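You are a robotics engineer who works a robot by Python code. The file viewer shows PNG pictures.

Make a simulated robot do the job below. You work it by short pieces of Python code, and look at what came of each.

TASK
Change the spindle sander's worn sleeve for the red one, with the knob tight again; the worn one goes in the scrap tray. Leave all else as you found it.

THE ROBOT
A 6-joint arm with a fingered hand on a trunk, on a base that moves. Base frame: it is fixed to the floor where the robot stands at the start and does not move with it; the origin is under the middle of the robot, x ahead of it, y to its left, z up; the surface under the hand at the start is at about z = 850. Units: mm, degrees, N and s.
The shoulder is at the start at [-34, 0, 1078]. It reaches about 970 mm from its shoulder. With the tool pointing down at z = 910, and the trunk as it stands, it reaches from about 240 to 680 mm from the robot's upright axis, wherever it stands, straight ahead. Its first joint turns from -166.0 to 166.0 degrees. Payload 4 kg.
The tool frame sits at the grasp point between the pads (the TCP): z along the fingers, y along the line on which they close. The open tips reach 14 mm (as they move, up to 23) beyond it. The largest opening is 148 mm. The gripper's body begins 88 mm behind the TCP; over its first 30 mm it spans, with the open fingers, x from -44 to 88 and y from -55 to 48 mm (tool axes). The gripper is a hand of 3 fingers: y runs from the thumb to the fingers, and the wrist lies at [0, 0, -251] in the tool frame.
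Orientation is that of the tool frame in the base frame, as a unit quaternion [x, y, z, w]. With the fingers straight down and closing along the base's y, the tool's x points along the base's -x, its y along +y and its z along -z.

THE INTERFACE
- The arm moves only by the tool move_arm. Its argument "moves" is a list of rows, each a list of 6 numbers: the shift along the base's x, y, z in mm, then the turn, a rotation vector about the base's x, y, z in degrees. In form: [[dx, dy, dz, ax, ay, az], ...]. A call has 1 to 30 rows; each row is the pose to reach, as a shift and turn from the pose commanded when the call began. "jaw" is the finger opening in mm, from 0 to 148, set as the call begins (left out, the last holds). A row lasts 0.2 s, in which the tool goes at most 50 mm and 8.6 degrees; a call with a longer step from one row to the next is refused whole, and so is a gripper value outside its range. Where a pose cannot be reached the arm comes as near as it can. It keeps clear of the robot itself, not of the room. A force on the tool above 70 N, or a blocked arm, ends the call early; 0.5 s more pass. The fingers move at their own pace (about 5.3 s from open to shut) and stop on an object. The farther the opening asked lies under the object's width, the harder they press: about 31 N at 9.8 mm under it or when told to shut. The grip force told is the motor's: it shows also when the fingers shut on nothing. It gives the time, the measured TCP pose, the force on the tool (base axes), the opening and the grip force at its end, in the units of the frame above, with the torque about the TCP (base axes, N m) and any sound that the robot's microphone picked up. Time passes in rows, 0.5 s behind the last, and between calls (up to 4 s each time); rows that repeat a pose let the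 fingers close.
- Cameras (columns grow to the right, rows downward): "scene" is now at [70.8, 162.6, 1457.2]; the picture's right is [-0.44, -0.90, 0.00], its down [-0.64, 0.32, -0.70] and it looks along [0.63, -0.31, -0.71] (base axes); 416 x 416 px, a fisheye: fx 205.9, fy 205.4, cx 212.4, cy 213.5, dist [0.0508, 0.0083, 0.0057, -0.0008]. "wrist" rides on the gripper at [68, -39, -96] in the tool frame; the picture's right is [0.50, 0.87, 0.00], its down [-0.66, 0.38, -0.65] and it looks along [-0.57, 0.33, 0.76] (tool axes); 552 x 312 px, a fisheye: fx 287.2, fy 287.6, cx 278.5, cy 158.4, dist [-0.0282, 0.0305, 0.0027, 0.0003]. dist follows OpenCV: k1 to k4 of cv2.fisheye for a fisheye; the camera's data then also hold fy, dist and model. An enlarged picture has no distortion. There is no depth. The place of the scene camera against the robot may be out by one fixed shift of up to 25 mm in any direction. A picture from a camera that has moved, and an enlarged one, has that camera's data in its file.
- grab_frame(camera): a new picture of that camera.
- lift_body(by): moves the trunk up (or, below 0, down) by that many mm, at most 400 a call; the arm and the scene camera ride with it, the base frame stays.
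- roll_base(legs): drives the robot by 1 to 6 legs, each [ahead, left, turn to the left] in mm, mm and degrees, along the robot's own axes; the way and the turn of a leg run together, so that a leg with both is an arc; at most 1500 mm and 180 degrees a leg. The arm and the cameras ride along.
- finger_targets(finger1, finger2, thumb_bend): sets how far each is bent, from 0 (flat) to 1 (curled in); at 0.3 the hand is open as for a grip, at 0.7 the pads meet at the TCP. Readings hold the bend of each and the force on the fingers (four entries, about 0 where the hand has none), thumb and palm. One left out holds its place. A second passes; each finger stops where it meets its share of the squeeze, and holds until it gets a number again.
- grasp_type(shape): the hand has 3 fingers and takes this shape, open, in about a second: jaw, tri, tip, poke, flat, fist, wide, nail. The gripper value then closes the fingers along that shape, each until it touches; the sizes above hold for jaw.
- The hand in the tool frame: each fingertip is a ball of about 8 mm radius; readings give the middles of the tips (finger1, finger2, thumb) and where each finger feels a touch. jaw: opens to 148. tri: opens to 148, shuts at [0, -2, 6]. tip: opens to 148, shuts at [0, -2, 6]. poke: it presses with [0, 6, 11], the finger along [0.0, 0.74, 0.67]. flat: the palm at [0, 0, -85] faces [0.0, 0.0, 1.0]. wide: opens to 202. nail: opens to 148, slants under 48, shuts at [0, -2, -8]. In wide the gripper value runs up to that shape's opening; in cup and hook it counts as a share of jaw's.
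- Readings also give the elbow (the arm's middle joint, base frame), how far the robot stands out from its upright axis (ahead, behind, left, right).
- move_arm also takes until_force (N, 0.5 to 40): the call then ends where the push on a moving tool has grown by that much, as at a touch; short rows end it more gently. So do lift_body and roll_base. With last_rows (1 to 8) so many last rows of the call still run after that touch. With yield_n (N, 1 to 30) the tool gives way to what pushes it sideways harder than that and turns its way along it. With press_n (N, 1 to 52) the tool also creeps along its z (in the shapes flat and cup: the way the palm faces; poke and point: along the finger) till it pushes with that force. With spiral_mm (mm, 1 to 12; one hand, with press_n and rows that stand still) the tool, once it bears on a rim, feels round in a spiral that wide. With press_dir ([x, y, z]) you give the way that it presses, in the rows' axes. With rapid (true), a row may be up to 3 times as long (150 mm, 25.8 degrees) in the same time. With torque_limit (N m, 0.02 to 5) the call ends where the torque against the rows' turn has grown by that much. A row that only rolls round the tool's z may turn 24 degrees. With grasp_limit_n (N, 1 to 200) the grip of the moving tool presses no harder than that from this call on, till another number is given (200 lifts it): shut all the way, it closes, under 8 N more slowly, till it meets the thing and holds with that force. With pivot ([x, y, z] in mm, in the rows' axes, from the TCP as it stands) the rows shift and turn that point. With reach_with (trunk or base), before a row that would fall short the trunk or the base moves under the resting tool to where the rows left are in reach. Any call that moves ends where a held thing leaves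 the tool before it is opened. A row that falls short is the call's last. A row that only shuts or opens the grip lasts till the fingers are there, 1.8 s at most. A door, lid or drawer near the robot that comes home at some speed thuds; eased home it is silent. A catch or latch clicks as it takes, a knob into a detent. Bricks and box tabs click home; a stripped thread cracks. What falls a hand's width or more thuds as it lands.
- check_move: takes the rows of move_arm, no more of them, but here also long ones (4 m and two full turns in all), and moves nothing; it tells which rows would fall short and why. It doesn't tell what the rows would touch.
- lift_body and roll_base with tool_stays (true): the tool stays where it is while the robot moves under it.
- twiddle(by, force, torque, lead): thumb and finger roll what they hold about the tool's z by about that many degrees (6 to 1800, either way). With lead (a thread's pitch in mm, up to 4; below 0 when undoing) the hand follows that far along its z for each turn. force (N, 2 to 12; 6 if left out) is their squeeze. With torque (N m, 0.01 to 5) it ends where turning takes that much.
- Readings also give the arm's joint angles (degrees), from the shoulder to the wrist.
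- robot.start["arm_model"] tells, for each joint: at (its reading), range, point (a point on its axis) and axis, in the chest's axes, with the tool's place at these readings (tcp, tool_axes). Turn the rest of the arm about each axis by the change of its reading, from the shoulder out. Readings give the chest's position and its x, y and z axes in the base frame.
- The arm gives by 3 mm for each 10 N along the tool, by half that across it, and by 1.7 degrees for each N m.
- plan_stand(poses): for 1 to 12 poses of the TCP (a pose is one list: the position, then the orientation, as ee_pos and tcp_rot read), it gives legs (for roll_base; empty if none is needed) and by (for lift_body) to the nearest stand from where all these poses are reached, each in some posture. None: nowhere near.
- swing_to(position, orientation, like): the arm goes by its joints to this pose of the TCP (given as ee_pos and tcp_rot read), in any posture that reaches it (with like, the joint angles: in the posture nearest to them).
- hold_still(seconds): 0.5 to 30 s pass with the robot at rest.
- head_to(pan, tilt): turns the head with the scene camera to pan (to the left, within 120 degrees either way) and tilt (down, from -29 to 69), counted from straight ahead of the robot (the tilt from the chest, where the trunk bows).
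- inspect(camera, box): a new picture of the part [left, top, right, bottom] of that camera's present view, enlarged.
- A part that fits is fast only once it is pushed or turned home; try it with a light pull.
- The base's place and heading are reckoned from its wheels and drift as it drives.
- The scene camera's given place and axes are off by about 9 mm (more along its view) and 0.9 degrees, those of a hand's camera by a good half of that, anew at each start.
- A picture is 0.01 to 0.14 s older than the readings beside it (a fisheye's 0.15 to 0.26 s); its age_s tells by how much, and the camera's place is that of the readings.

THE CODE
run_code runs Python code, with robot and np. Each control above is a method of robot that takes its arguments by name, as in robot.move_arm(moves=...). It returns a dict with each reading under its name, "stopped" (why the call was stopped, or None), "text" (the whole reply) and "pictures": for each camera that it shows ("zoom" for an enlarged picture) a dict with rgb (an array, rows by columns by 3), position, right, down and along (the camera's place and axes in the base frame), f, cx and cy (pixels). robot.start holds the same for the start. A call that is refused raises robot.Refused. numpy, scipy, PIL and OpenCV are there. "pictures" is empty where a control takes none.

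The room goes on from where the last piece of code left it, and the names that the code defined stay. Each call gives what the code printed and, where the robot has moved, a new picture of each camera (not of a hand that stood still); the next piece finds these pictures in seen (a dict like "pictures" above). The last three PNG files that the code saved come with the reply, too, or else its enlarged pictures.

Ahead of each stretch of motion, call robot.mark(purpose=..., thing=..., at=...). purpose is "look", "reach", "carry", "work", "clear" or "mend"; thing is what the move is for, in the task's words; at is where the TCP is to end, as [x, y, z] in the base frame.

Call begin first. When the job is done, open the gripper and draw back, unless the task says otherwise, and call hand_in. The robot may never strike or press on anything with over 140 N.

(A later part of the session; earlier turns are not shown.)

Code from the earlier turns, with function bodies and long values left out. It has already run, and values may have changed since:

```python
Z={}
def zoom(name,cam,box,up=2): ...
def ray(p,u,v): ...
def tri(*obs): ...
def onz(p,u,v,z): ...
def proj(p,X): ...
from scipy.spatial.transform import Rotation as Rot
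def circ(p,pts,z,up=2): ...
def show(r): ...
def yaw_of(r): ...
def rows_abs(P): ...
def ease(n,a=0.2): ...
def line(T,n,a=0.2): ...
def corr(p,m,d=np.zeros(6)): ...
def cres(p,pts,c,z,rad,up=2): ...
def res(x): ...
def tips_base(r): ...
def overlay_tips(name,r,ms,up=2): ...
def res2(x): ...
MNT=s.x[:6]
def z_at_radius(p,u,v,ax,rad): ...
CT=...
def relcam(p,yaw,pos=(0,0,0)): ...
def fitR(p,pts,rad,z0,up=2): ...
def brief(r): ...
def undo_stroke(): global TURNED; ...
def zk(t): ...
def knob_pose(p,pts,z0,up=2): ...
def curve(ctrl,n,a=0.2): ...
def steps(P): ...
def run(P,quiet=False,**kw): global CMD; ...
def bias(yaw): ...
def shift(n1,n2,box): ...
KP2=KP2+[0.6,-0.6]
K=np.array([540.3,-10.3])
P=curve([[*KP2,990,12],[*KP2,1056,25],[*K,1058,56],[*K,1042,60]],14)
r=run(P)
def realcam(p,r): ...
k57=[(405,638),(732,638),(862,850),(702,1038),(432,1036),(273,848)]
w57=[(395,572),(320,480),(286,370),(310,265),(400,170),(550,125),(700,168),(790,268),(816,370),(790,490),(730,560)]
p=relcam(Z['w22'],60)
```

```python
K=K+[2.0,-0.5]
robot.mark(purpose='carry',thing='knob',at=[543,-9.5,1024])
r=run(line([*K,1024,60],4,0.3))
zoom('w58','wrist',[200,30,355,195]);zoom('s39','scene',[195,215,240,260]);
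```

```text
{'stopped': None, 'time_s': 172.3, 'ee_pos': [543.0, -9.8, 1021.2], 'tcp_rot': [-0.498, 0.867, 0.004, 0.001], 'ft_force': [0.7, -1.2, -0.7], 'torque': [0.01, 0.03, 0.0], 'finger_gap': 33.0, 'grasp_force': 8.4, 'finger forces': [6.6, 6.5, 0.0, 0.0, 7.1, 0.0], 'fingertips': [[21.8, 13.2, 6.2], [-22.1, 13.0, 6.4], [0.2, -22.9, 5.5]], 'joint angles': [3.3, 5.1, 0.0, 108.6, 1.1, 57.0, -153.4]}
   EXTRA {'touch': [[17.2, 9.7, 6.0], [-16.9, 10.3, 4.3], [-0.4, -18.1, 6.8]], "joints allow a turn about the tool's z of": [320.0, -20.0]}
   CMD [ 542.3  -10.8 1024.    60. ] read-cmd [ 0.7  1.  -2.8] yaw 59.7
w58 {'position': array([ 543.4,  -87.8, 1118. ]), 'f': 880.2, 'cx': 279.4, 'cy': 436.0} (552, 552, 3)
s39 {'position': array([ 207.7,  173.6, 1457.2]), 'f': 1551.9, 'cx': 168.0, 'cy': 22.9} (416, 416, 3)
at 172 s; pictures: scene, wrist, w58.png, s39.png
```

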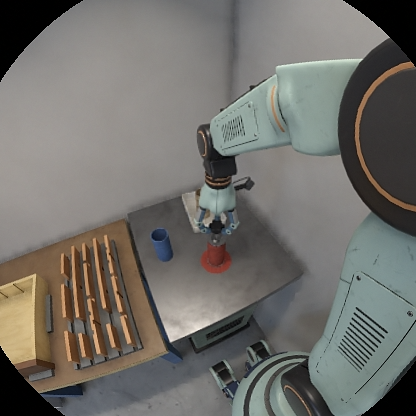

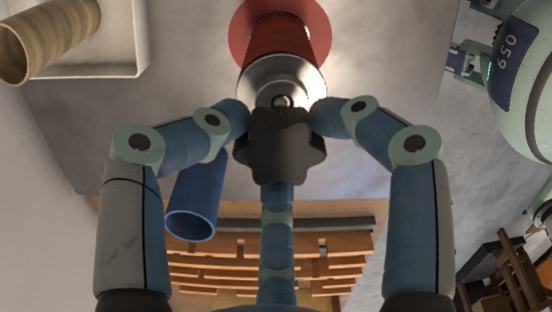

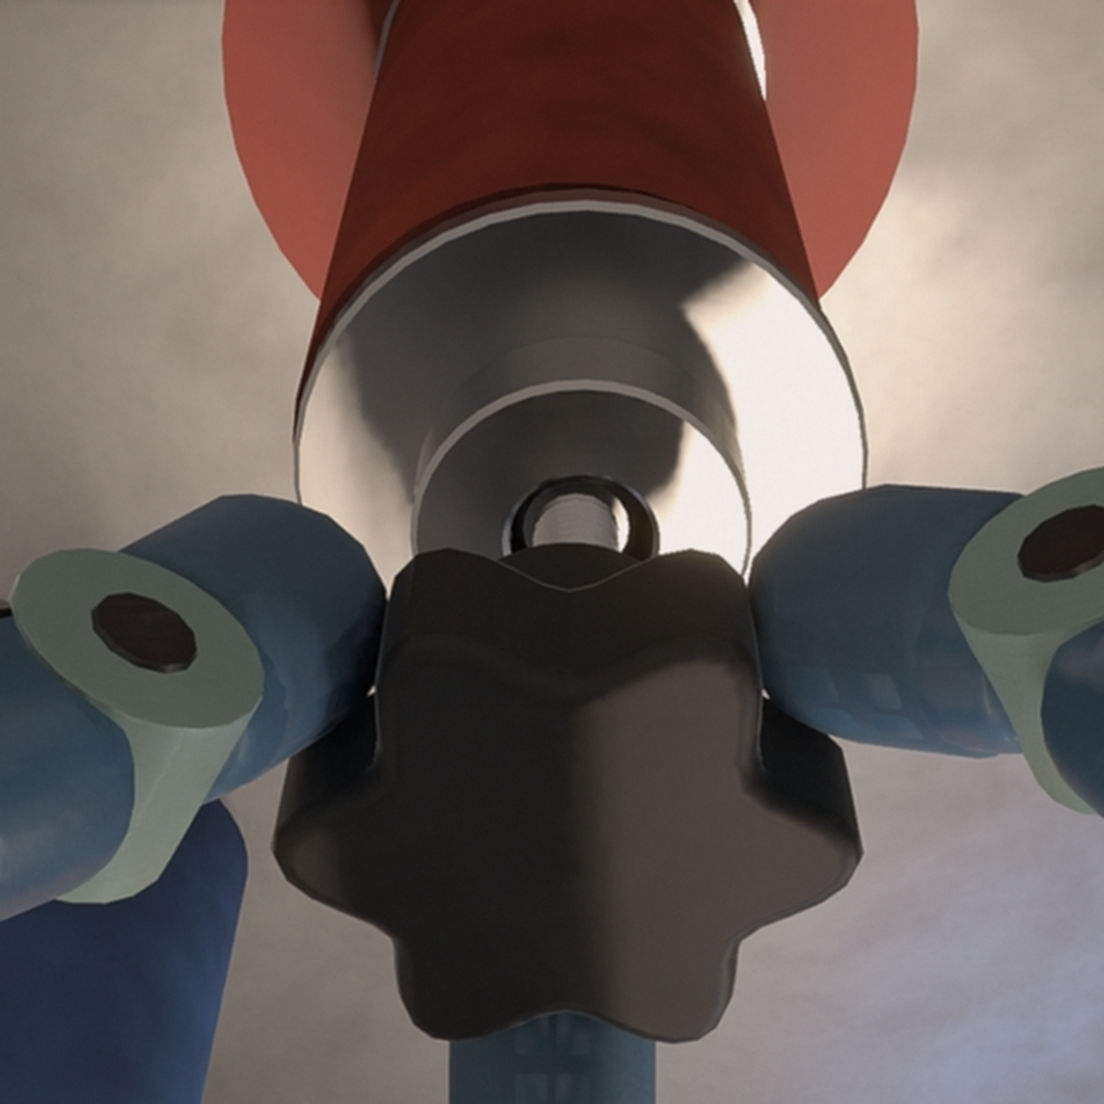

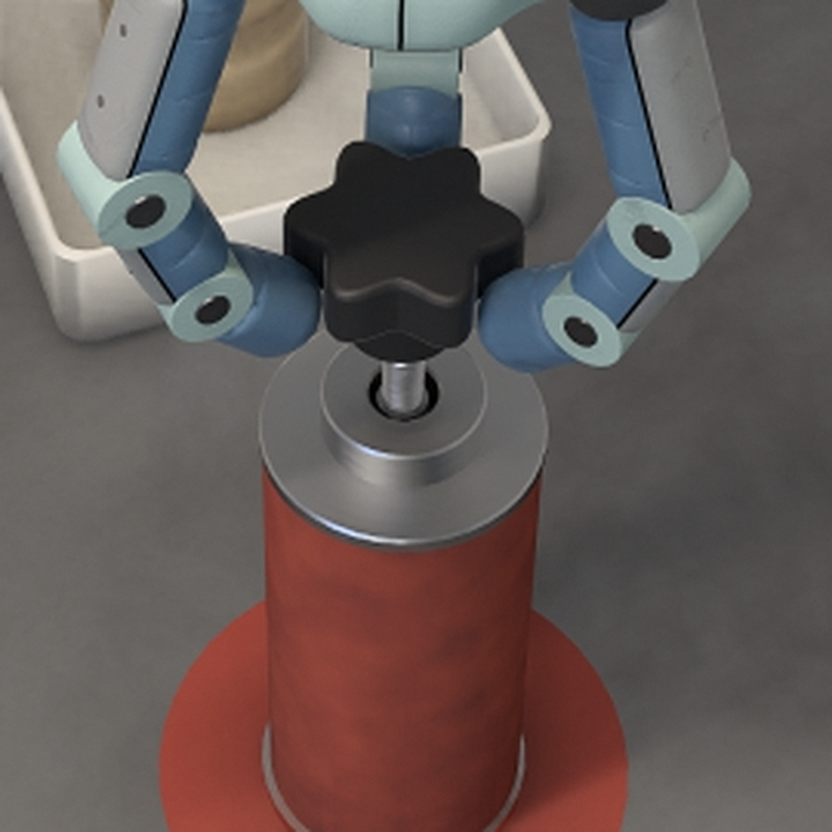

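```python
K=K+[-0.4,-0.3]
robot.mark(purpose='carry',thing='knob',at=[542.5,-10,1010])
r=run([[*K,1024-1.3*i,60] for i in range(1,16)],until_force=3)
zoom('w59','wrist',[200,30,355,195]);zoom('s40','scene',[195,215,240,260]);
```

```text
{'stopped': "stopped in row 13: the force on the tool changed by as much as was asked; the commanded pose now lies on the row's line, as far along as the tool got", 'time_s': 175.3, 'ee_pos': [542.2, -9.9, 1009.9], 'tcp_rot': [-0.498, 0.867, 0.004, 0.001], 'ft_force': [0.4, 0.3, -0.9], 'torque': [-0.04, -0.01, -0.02], 'finger_gap': 33.3, 'grasp_force': 8.1, 'finger forces': [6.9, 7.1, 0.0, 0.0, 7.1, 0.0], 'fingertips': [[20.8, 13.3, 5.1], [-22.8, 13.5, 4.8], [0.2, -22.9, 5.5]], 'joint angles': [3.4, 5.9, 0.0, 109.8, 1.1, 54.9, -153.5]}
   EXTRA {'touch': [[17.0, 10.5, 6.3], [-18.1, 9.9, 5.3], [0.0, -16.4, 6.0]], "joints allow a turn about the tool's z of": [320.0, -20.0], 'stopped in row 13': "the force on the tool changed by as much as was asked; the commanded pose now lies on the row's line, as far along as the tool got"}
   CMD [ 541.9  -11.1 1009.9   60. ] read-cmd [ 0.3  1.2 -0. ] yaw 59.7
w59 {'position': array([ 542.1,  -88.6, 1105.2]), 'f': 880.2, 'cx': 279.4, 'cy': 436.0} (552, 552, 3)
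s40 {'position': array([ 207.8,  173.7, 1457.2]), 'f': 1551.9, 'cx': 168.0, 'cy': 22.9} (416, 416, 3)
at 175 s; pictures: scene, wrist, w59.png, s40.png
```

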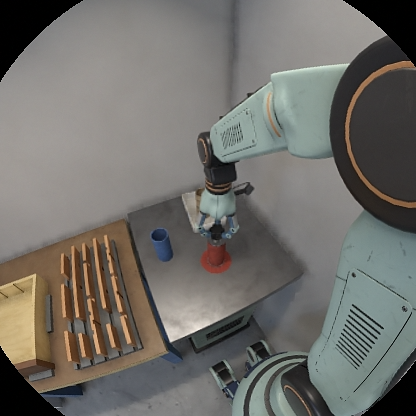

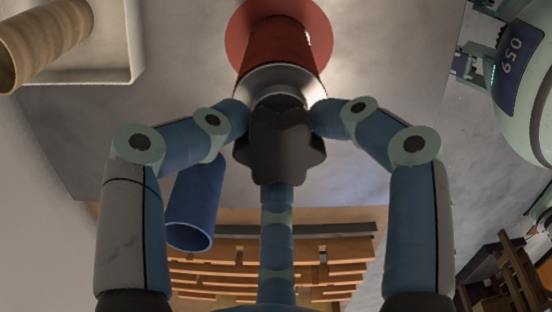

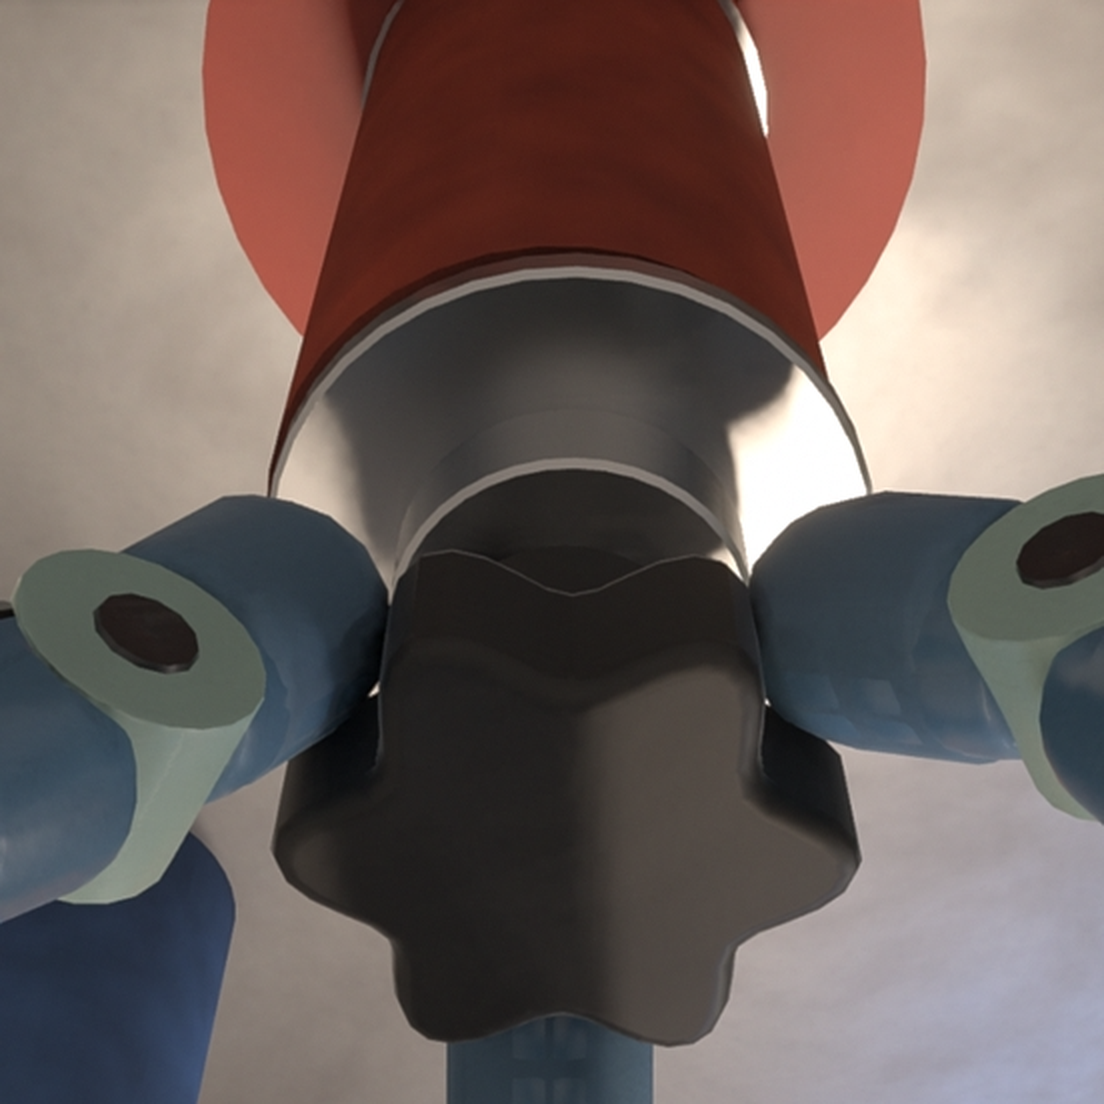

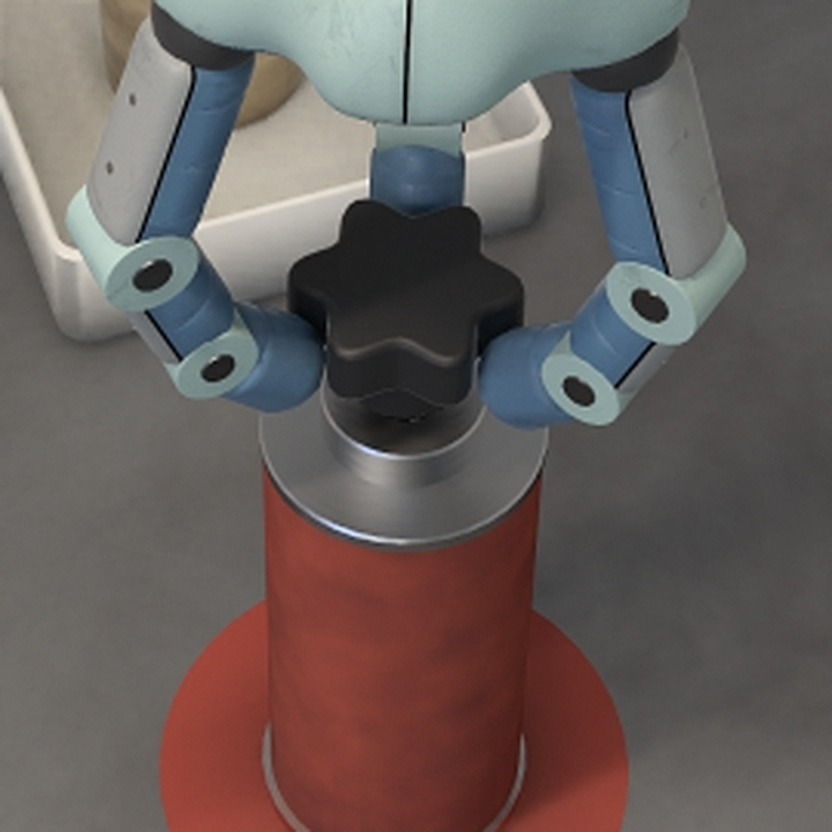

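```python
off=np.array([-0.75,1.7]);AX=K+off
robot.mark(purpose='work',thing='knob',at=[541.5,-8.5,1008])
P=[]
for s_ in ease(16,0.15):
    yw=60-300*s_;o=Rot.from_euler('z',yw-60,degrees=True).apply([*off,0])[:2];P.append([*(AX-o),1009.2-1.1*s_,yw])
print(steps(P))
try:
    r=run(P,press_n=3,torque_limit=0.35)
except robot.Refused as e: print('refused',e)
zoom('w60','wrist',[200,30,355,195]);zoom('s41','scene',[195,215,240,260]);
```

```text
(np.float64(0.7), np.float64(22.1))
{'stopped': None, 'time_s': 178.9, 'ee_pos': [544.0, -8.2, 1007.8], 'tcp_rot': [0.865, -0.502, -0.003, -0.001], 'ft_force': [1.7, 2.2, 3.0], 'torque': [0.02, -0.04, 0.05], 'finger_gap': 33.7, 'grasp_force': 8.0, 'finger forces': [6.1, 7.5, 0.0, 0.1, 8.5, 0.0], 'fingertips': [[21.1, 13.0, 5.7], [-22.8, 13.5, 4.8], [0.2, -22.9, 5.5]], 'joint angles': [3.2, 6.1, 0.0, 109.8, 1.1, 54.7, 146.6]}
   EXTRA {'touch': [[16.4, 9.5, 5.4], [-17.7, 10.2, 4.8], [-0.4, -18.0, 6.1]], "joints allow a turn about the tool's z of": [20.0, -320.0]}
   CMD [ 544.    -8.2 1007.8 -240.3] read-cmd [0. 0. 0.] yaw 119.7
w60 {'position': array([ 611.2,  -48.4, 1102.1]), 'f': 880.2, 'cx': 279.4, 'cy': 436.0} (552, 552, 3)
s41 {'position': array([ 207.7,  173.9, 1457.2]), 'f': 1551.9, 'cx': 168.0, 'cy': 22.9} (416, 416, 3)
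at 179 s; pictures: scene, wrist, w60.png, s41.png
```

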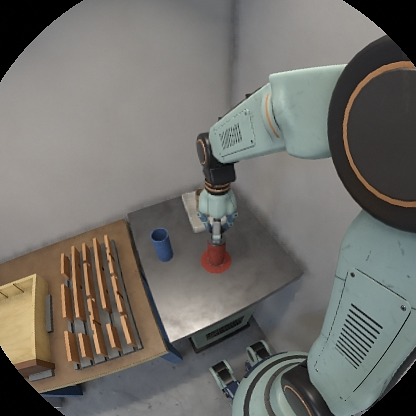

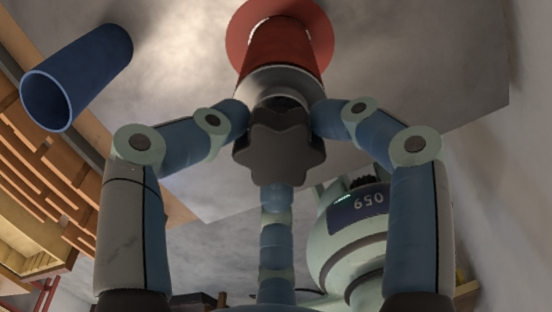

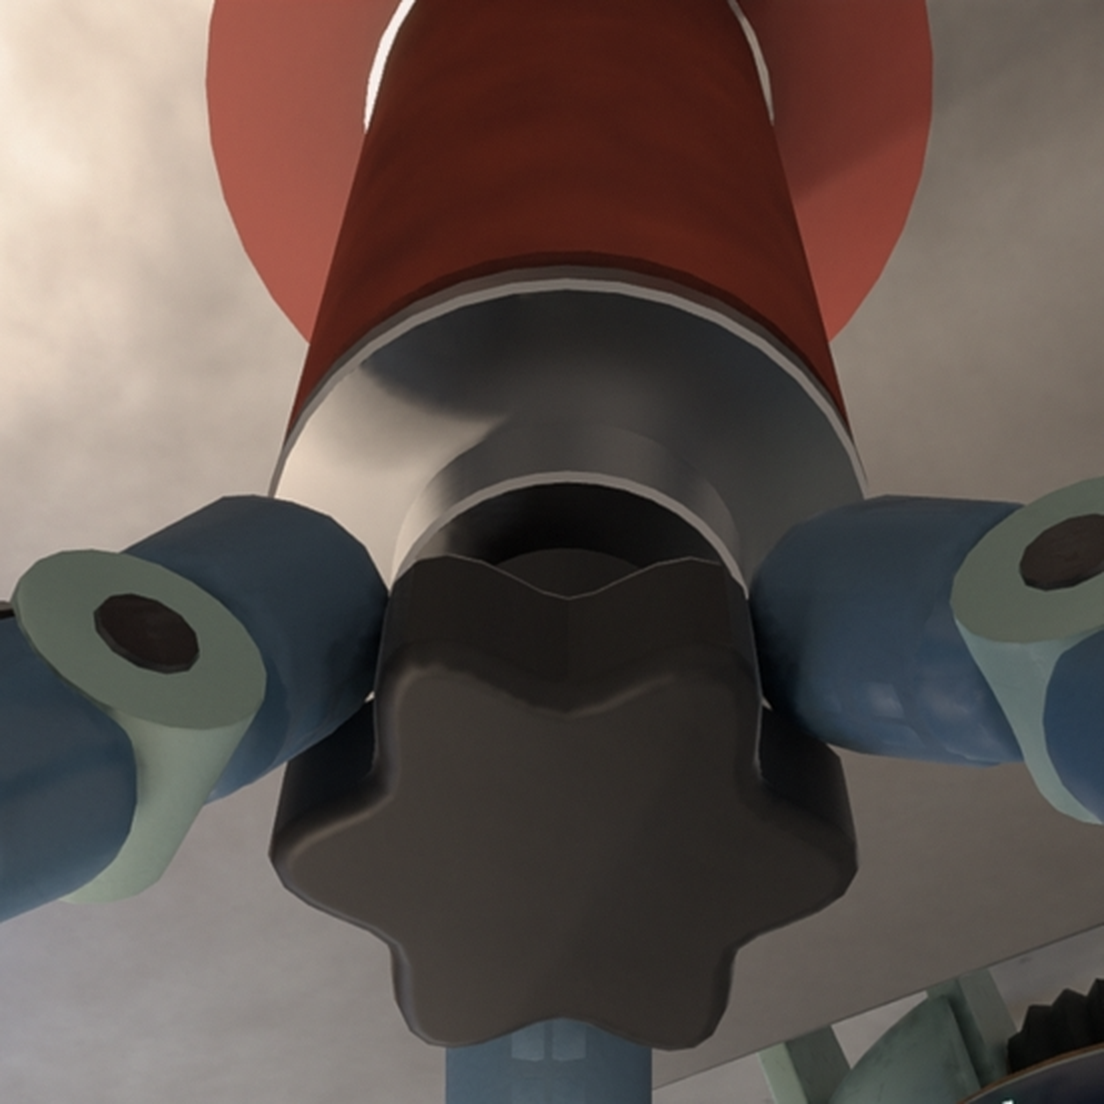

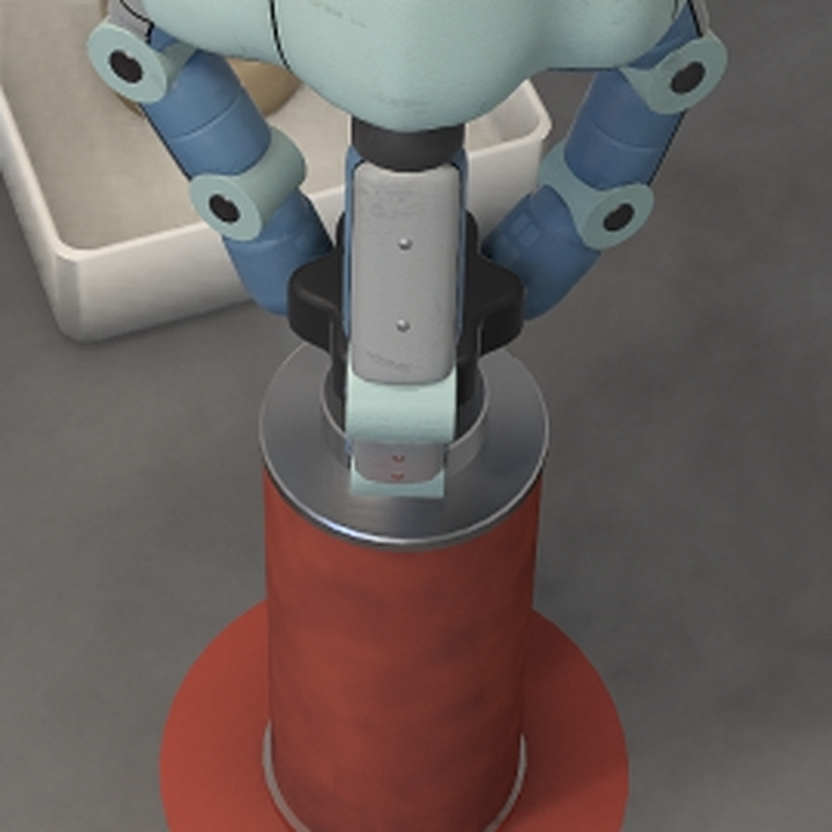

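```python
CMD=np.array([*P[-1][:2],1007.5,-240.]);AX=np.array([541.3,-9.2]);DONE=300
def zs(t): return 1010.4-1.25*t/360
def rewind(lim):
    robot.mark(purpose='work',thing='knob',at=[541.5,-8.5,float(zs(DONE))])
    r=run([CMD.copy()],jaw=53,quiet=True);brief(r);assert r['finger_gap']>48
    back=60*np.floor((66-CMD[3])/60)
    r=run(line([*AX,zs(DONE),CMD[3]+back],int(np.ceil(back/20)),0.13),quiet=True);brief(r);assert not r['stopped']
    r=run([CMD.copy()],jaw=0,grasp_limit_n=lim,quiet=True);brief(r);assert 28<r['finger_gap']<38.5
def stroke(n=15,lim=0.3):
    global DONE,CMD
    y0=CMD[3];z0=CMD[2]
    r=run(line([*AX,z0-1.04-0.6,y0-300],n,0.13),torque_limit=lim,quiet=True);brief(r)
    DONE+=y0-CMD[3];print('done',DONE);return r
for i in range(2):
    rewind(20);r=stroke()
    if r['stopped']: break
zoom('w61','wrist',[200,30,355,195]);zoom('s42','scene',[195,215,240,260]);
```

```text
None 179.9 pos [542.2, -10.2, 1005.9] F [0.63, 1.02, 1.08] T [-0.02, 0.0, 0.02] gap 53.4 [0.0, 0.0, 0.0, 0.0, 0.0, 0.0] CMD [ 543.    -9.6 1007.5 -240. ] {}
None 183.3 pos [539.8, -10.8, 1010.0] F [0.1, 0.5, 0.1] T [0.0, -0.04, -0.03] gap 52.5 [0.0, 0.0, 0.0, 0.1, 0.0, 0.0] CMD [ 541.3   -9.2 1009.4   60. ] {}
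None 184.8 pos [541.3, -8.4, 1008.7] F [0.12, -0.17, 0.09] T [-0.03, -0.01, 0.01] gap 32.5 [16.6, 17.2, 0.1, 0.0, 17.4, 0.0] CMD [ 541.3   -9.2 1009.4   60. ] {}
None 188.3 pos [540.3, -9.7, 1006.7] F [-0.4, -1.8, 1.5] T [-0.02, -0.04, 0.04] gap 33.1 [14.7, 15.7, 0.0, 0.0, 15.8, 0.1] CMD [ 541.3   -9.2 1007.7 -240. ] {}
done 600.0
None 189.4 pos [542.3, -9.9, 1006.2] F [-0.12, -0.35, 1.28] T [-0.04, 0.0, -0.01] gap 54.0 [0.0, 0.0, 0.0, 0.1, 0.0, 0.0] CMD [ 541.3   -9.2 1007.7 -240. ] {}
None 192.8 pos [542.0, -8.5, 1008.3] F [-0.1, -0.2, -0.4] T [0.03, 0.01, 0.02] gap 53.4 [0.0, 0.0, 0.0, 0.0, 0.0, 0.0] CMD [ 541.3   -9.2 1008.3   60. ] {}
None 194.3 pos [542.4, -8.9, 1008.0] F [0.31, -0.3, -0.08] T [-0.01, -0.03, -0.01] gap 33.9 [11.9, 11.5, 0.0, 0.1, 12.8, 0.1] CMD [ 541.3   -9.2 1008.3   60. ] {}
None 197.7 pos [541.2, -9.1, 1005.9] F [1.5, 2.1, 0.2] T [0.03, -0.02, 0.01] gap 33.9 [18.2, 16.9, 0.0, 0.0, 20.7, 0.0] CMD [ 541.3   -9.2 1006.7 -240. ] {}
done 900.0
w61 {'position': array([ 609.5,  -49.2, 1101.9]), 'f': 880.2, 'cx': 279.4, 'cy': 436.0} (552, 552, 3)
s42 {'position': array([ 208. ,  173.9, 1457.1]), 'f': 1551.9, 'cx': 168.0, 'cy': 22.9} (416, 416, 3)
at 198 s; pictures: scene, wrist, w61.png, s42.png
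```

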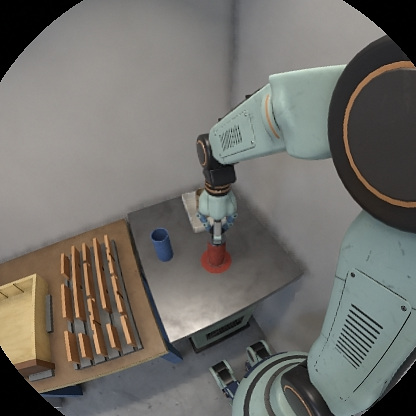

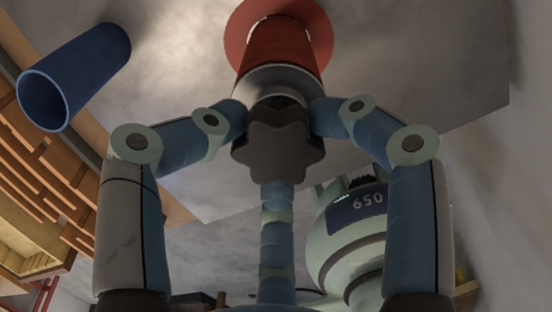

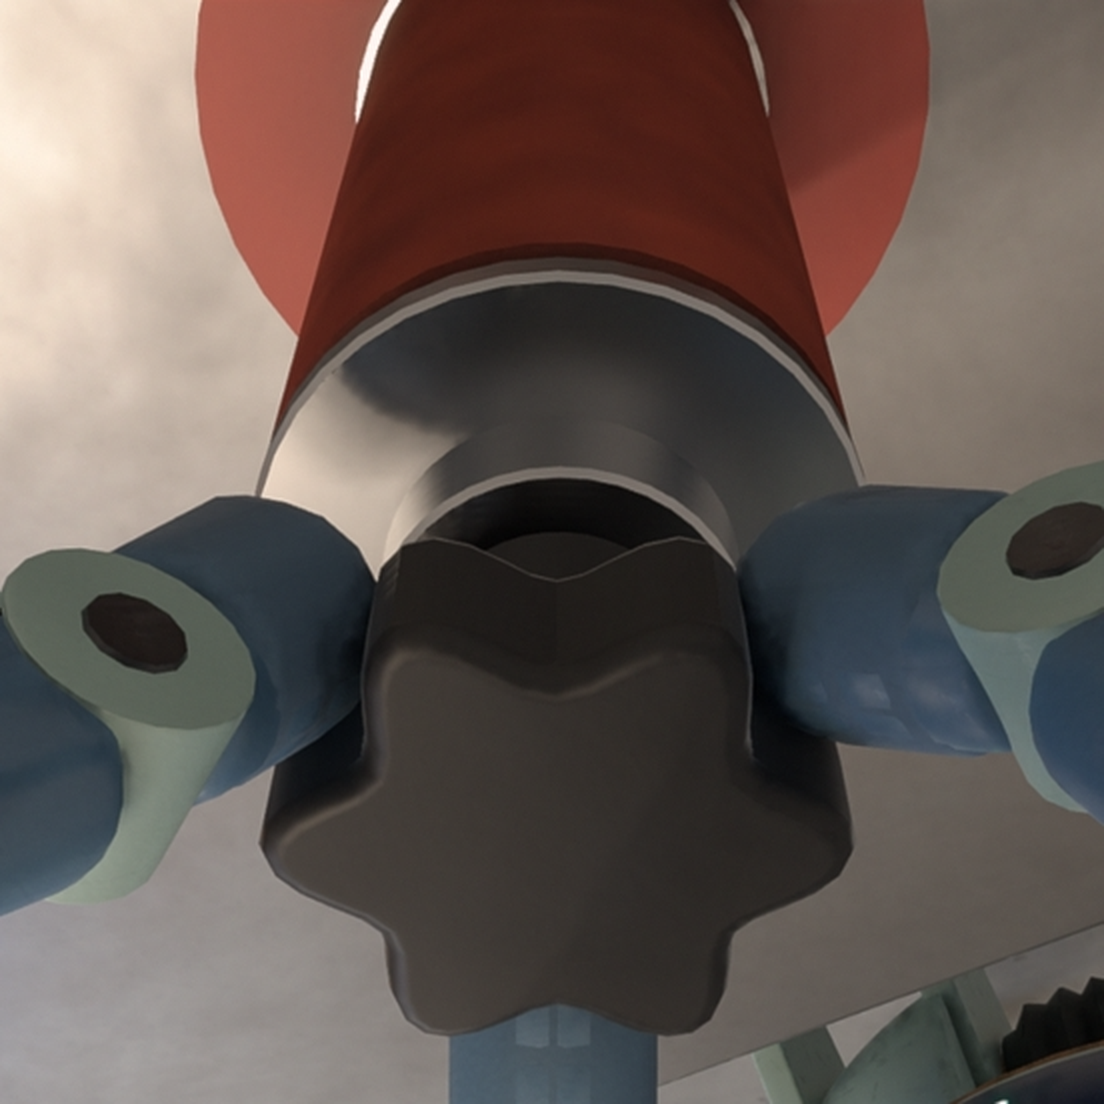

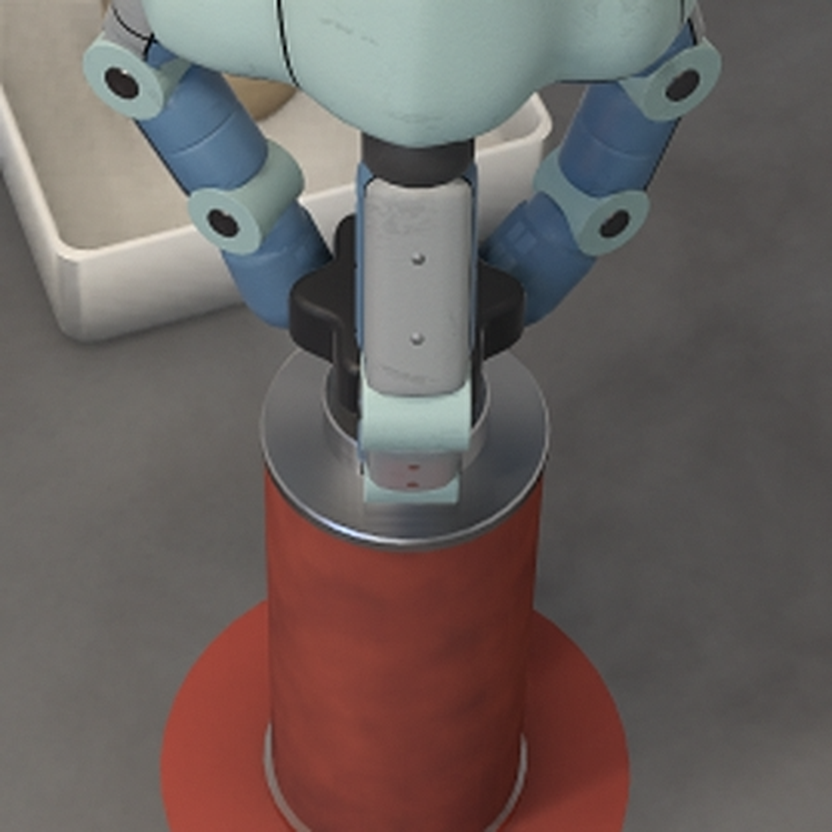

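```python
def zs(t): return 1010.2-1.5*t/360
rewind(200);r=stroke(n=24,lim=0.3);show(r)
zoom('w62','wrist',[200,30,355,195]);zoom('s43','scene',[195,215,240,260]);
```

```text
None 198.8 pos [541.6, -9.8, 1006.7] F [0.64, 0.94, -0.81] T [0.03, 0.03, 0.01] gap 53.9 [0.0, 0.0, 0.0, 0.0, 0.1, 0.1] CMD [ 541.3   -9.2 1006.7 -240. ] {}
None 202.2 pos [541.4, -9.9, 1007.0] F [0.0, -0.6, -0.2] T [-0.02, -0.02, 0.01] gap 53.9 [0.0, 0.0, 0.0, 0.1, 0.0, 0.1] CMD [ 541.3   -9.2 1006.4   60. ] {}
None 204.1 pos [541.5, -8.7, 1006.1] F [0.45, -0.29, 0.11] T [-0.02, -0.03, 0.03] gap 35.0 [19.0, 18.5, 0.0, 0.1, 20.2, 0.1] CMD [ 541.3   -9.2 1006.4   60. ] {}
None 209.3 pos [540.7, -9.5, 1004.6] F [-0.2, 0.5, 1.1] T [0.01, -0.07, -0.01] gap 35.1 [20.7, 20.1, 0.1, 0.1, 22.9, 0.0] CMD [ 541.3   -9.2 1004.8 -240. ] {}
done 1200.0
{'stopped': None, 'time_s': 209.3, 'ee_pos': [540.7, -9.5, 1004.6], 'tcp_rot': [0.866, -0.501, 0.0, 0.0], 'ft_force': [-0.2, 0.5, 1.1], 'torque': [0.01, -0.07, -0.01], 'finger_gap': 35.1, 'grasp_force': 28.2, 'finger forces': [20.7, 20.1, 0.1, 0.1, 22.9, 0.0], 'fingertips': [[21.5, 11.3, 5.3], [-20.8, 11.7, 5.0], [-0.1, -24.3, 5.1]], 'joint angles': [3.0, 6.0, 0.0, 110.5, 0.6, 53.9, 147.0]}
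   EXTRA {'touch': [[17.5, 8.8, 5.1], [-17.3, 8.6, 5.3], [-0.1, -18.8, 5.3]], "joints allow a turn about the tool's z of": [20.0, -320.0]}
w62 {'position': array([ 609.3,  -48.7, 1101.4]), 'f': 880.2, 'cx': 279.4, 'cy': 436.0} (552, 552, 3)
s43 {'position': array([ 207.6,  173.5, 1457.2]), 'f': 1551.9, 'cx': 168.0, 'cy': 22.9} (416, 416, 3)
at 209 s; pictures: scene, wrist, w62.png, s43.png
```

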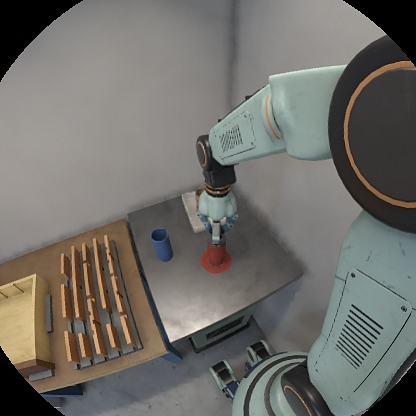

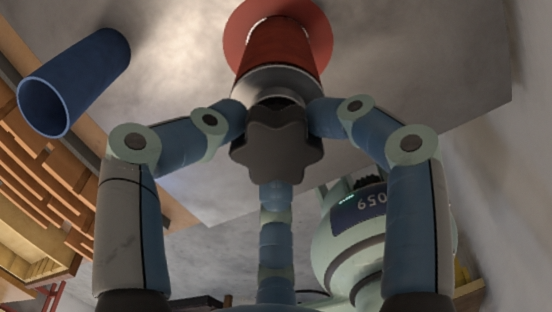

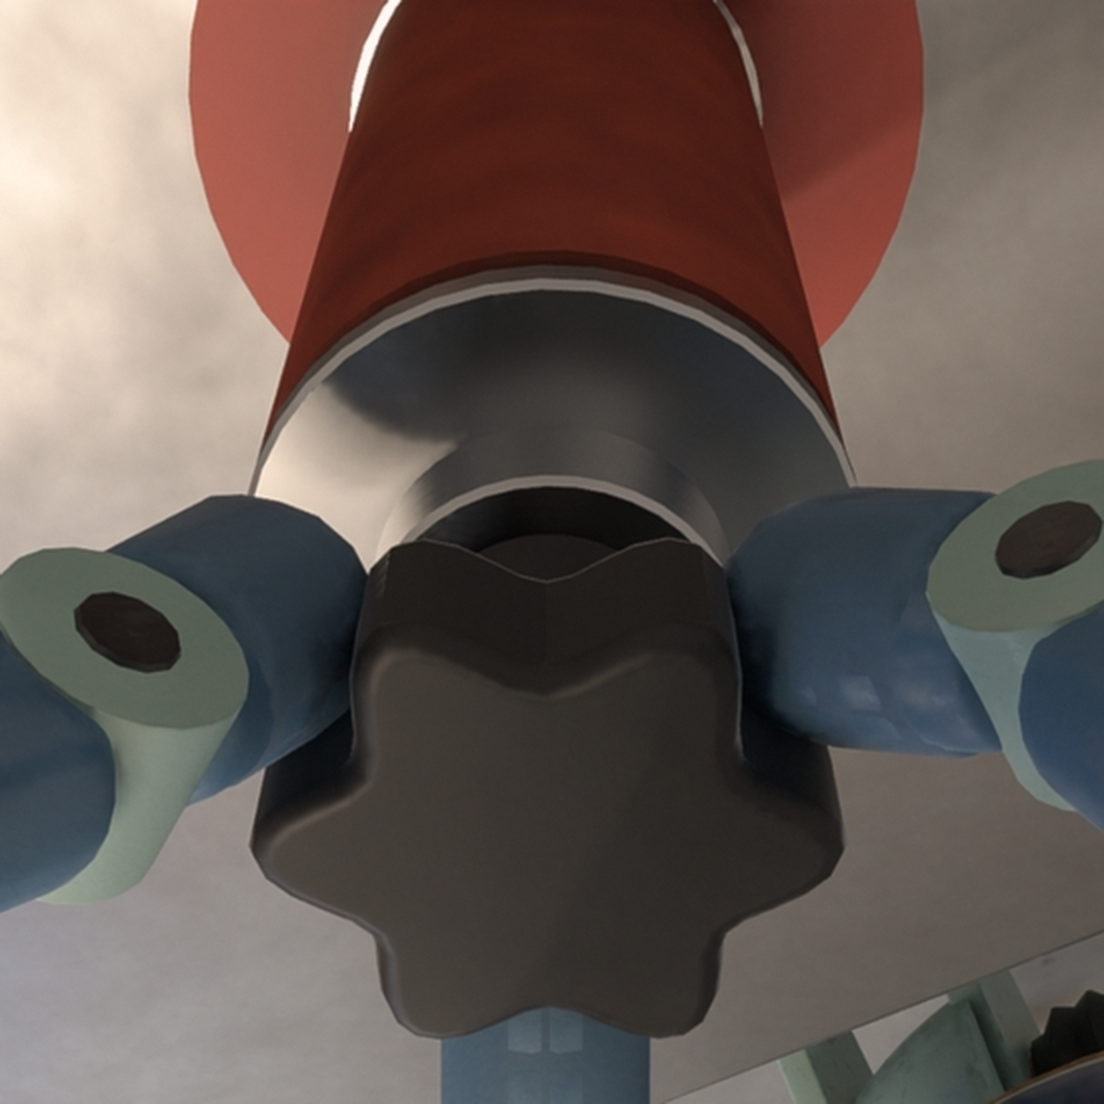

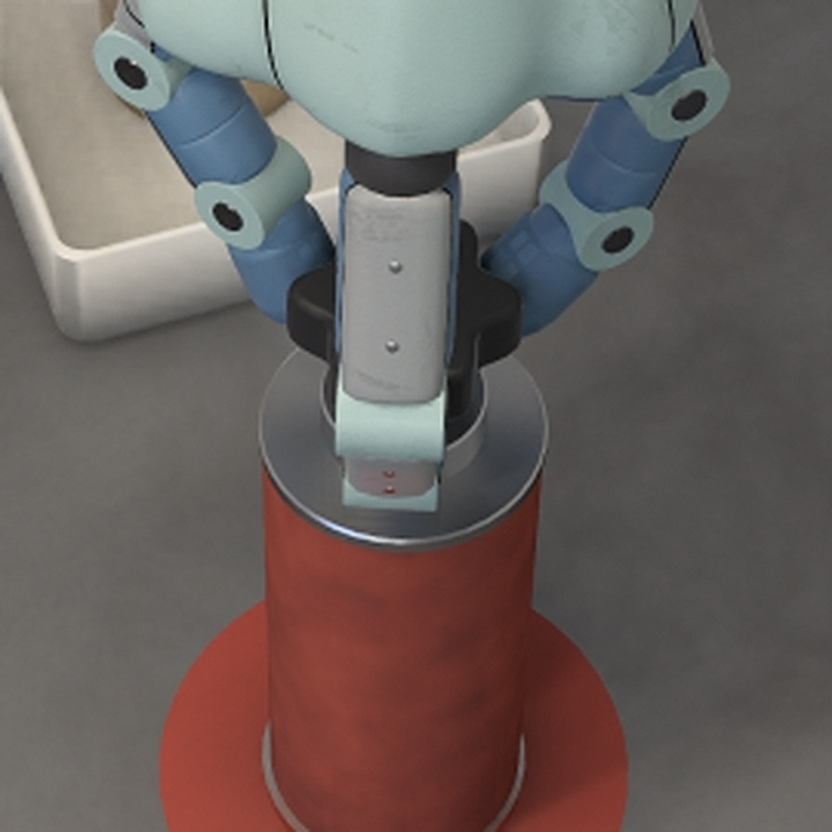

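```python
rewind(200)
y0=CMD[3];z0=CMD[2]
r=run([[*AX,z0-1.5*a/360,y0-a] for a in np.r_[4,np.arange(1,30)*8+4]],torque_limit=0.3)
DONE+=y0-CMD[3];print(DONE,r.get('heard'))
zoom('w63','wrist',[200,30,355,195]);zoom('s44','scene',[195,215,240,260]);
```

```text
None 210.3 pos [541.3, -8.4, 1003.9] F [0.35, -0.22, 0.54] T [0.0, 0.02, -0.01] gap 54.2 [0.0, 0.0, 0.0, 0.0, 0.0, 0.0] CMD [ 541.3   -9.2 1004.8 -240. ] {}
None 213.7 pos [541.1, -8.5, 1004.1] F [-0.1, -0.7, 0.3] T [0.01, 0.0, 0.01] gap 53.9 [0.0, 0.0, 0.0, 0.1, 0.0, 0.1] CMD [ 541.3   -9.2 1005.2   60. ] {}
None 215.3 pos [541.2, -8.4, 1003.5] F [0.28, 0.16, 0.2] T [0.01, 0.0, 0.01] gap 35.3 [18.5, 19.8, 0.0, 0.0, 19.5, 0.0] CMD [ 541.3   -9.2 1005.2   60. ] {}
{'stopped': None, 'time_s': 221.8, 'ee_pos': [543.0, -8.9, 1003.7], 'tcp_rot': [0.999, 0.033, 0.0, 0.003], 'ft_force': [1.9, -1.0, -0.3], 'torque': [-0.04, 0.01, 0.05], 'finger_gap': 35.1, 'grasp_force': 30.8, 'finger forces': [22.4, 23.4, 0.0, 0.0, 23.0, 0.0], 'fingertips': [[20.4, 11.8, 3.8], [-20.8, 11.5, 4.9], [0.3, -23.7, 5.1]], 'joint angles': [2.8, 6.1, 0.0, 110.6, 0.1, 53.7, 83.5]}
   EXTRA {'touch': [[16.2, 9.6, 5.1], [-16.5, 8.5, 4.2], [-0.1, -19.2, 4.8]], "joints allow a turn about the tool's z of": [90.0, -250.0]}
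   CMD [ 541.3   -9.2 1004.2 -176. ] read-cmd [ 1.7  0.3 -0.5] yaw -176.2
1436.0 None
w63 {'position': array([ 607.1,   34.3, 1098.6]), 'f': 880.2, 'cx': 279.4, 'cy': 436.0} (552, 552, 3)
s44 {'position': array([ 208.2,  173.4, 1457.2]), 'f': 1551.9, 'cx': 168.0, 'cy': 22.9} (416, 416, 3)
at 222 s; pictures: scene, wrist, w63.png, s44.png
```

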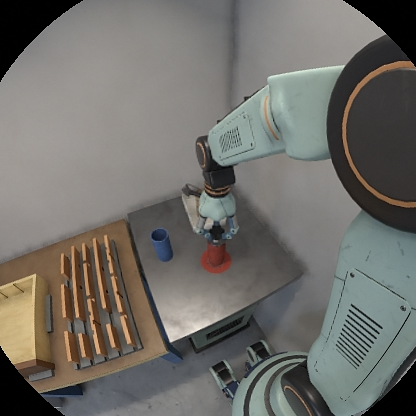

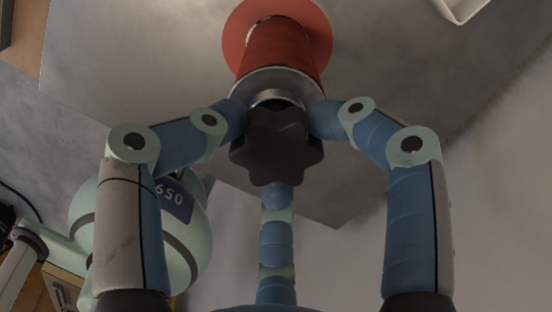

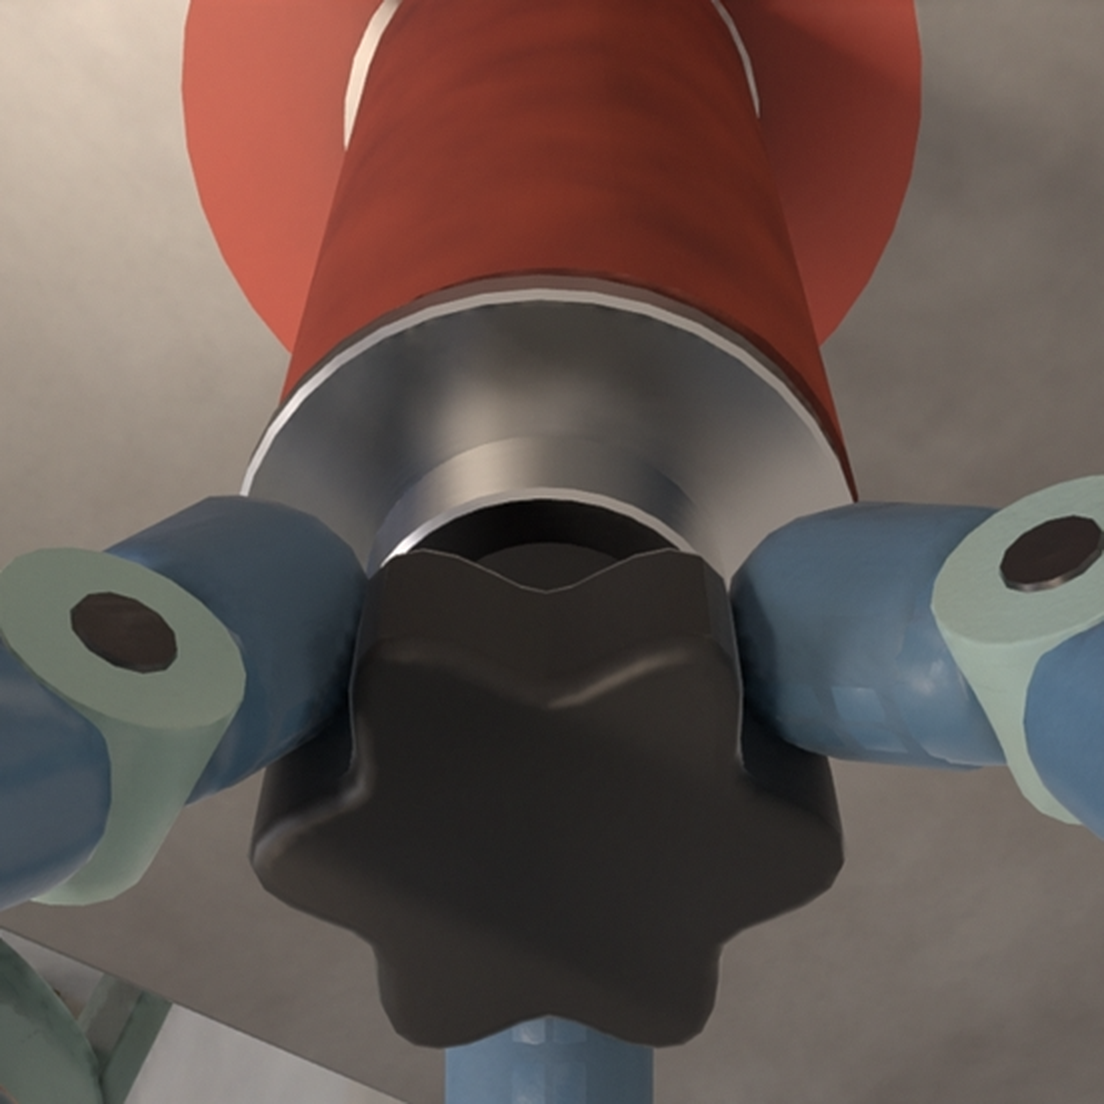

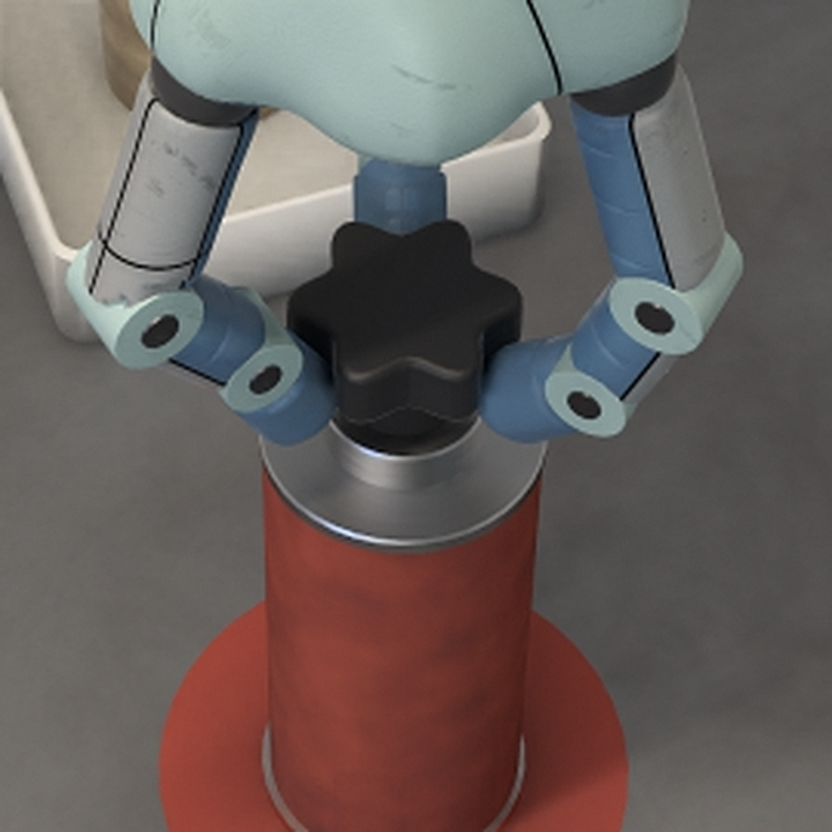

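```python
y0=CMD[3];z0=CMD[2]
r=run([[*AX,z0-1.5*a/360,y0-a] for a in np.arange(1,20)*4.0],torque_limit=0.4)
DONE+=y0-CMD[3];print(DONE,r.get('heard'))
zoom('w64','wrist',[200,30,355,195]);zoom('s45','scene',[195,215,240,260]);
```

```text
{'stopped': None, 'time_s': 226.7, 'ee_pos': [542.5, -8.8, 1003.5], 'tcp_rot': [0.81, -0.587, -0.004, 0.0], 'ft_force': [-0.2, -0.5, -0.8], 'torque': [0.01, 0.02, 0.2], 'finger_gap': 34.9, 'grasp_force': 31.3, 'finger forces': [28.5, 27.7, 0.0, 0.0, 29.2, 0.1], 'fingertips': [[20.4, 11.1, 5.8], [-19.7, 11.9, 4.8], [0.3, -23.7, 5.1]], 'joint angles': [3.1, 6.4, 0.0, 110.3, 0.9, 54.2, 158.4]}
   EXTRA {'touch': [[17.3, 9.2, 4.2], [-16.0, 10.1, 4.8], [1.2, -18.9, 4.4]], "joints allow a turn about the tool's z of": [10.0, -330.0]}
   CMD [ 541.3   -9.2 1003.9 -252. ] read-cmd [ 1.2  0.4 -0.4] yaw 108.1
1512.0 None
w64 {'position': array([ 601.3,  -61.9, 1097.4]), 'f': 880.2, 'cx': 279.4, 'cy': 436.0} (552, 552, 3)
s45 {'position': array([ 207.9,  173.5, 1457.2]), 'f': 1551.9, 'cx': 168.0, 'cy': 22.9} (416, 416, 3)
at 227 s; pictures: scene, wrist, w64.png, s45.png
```

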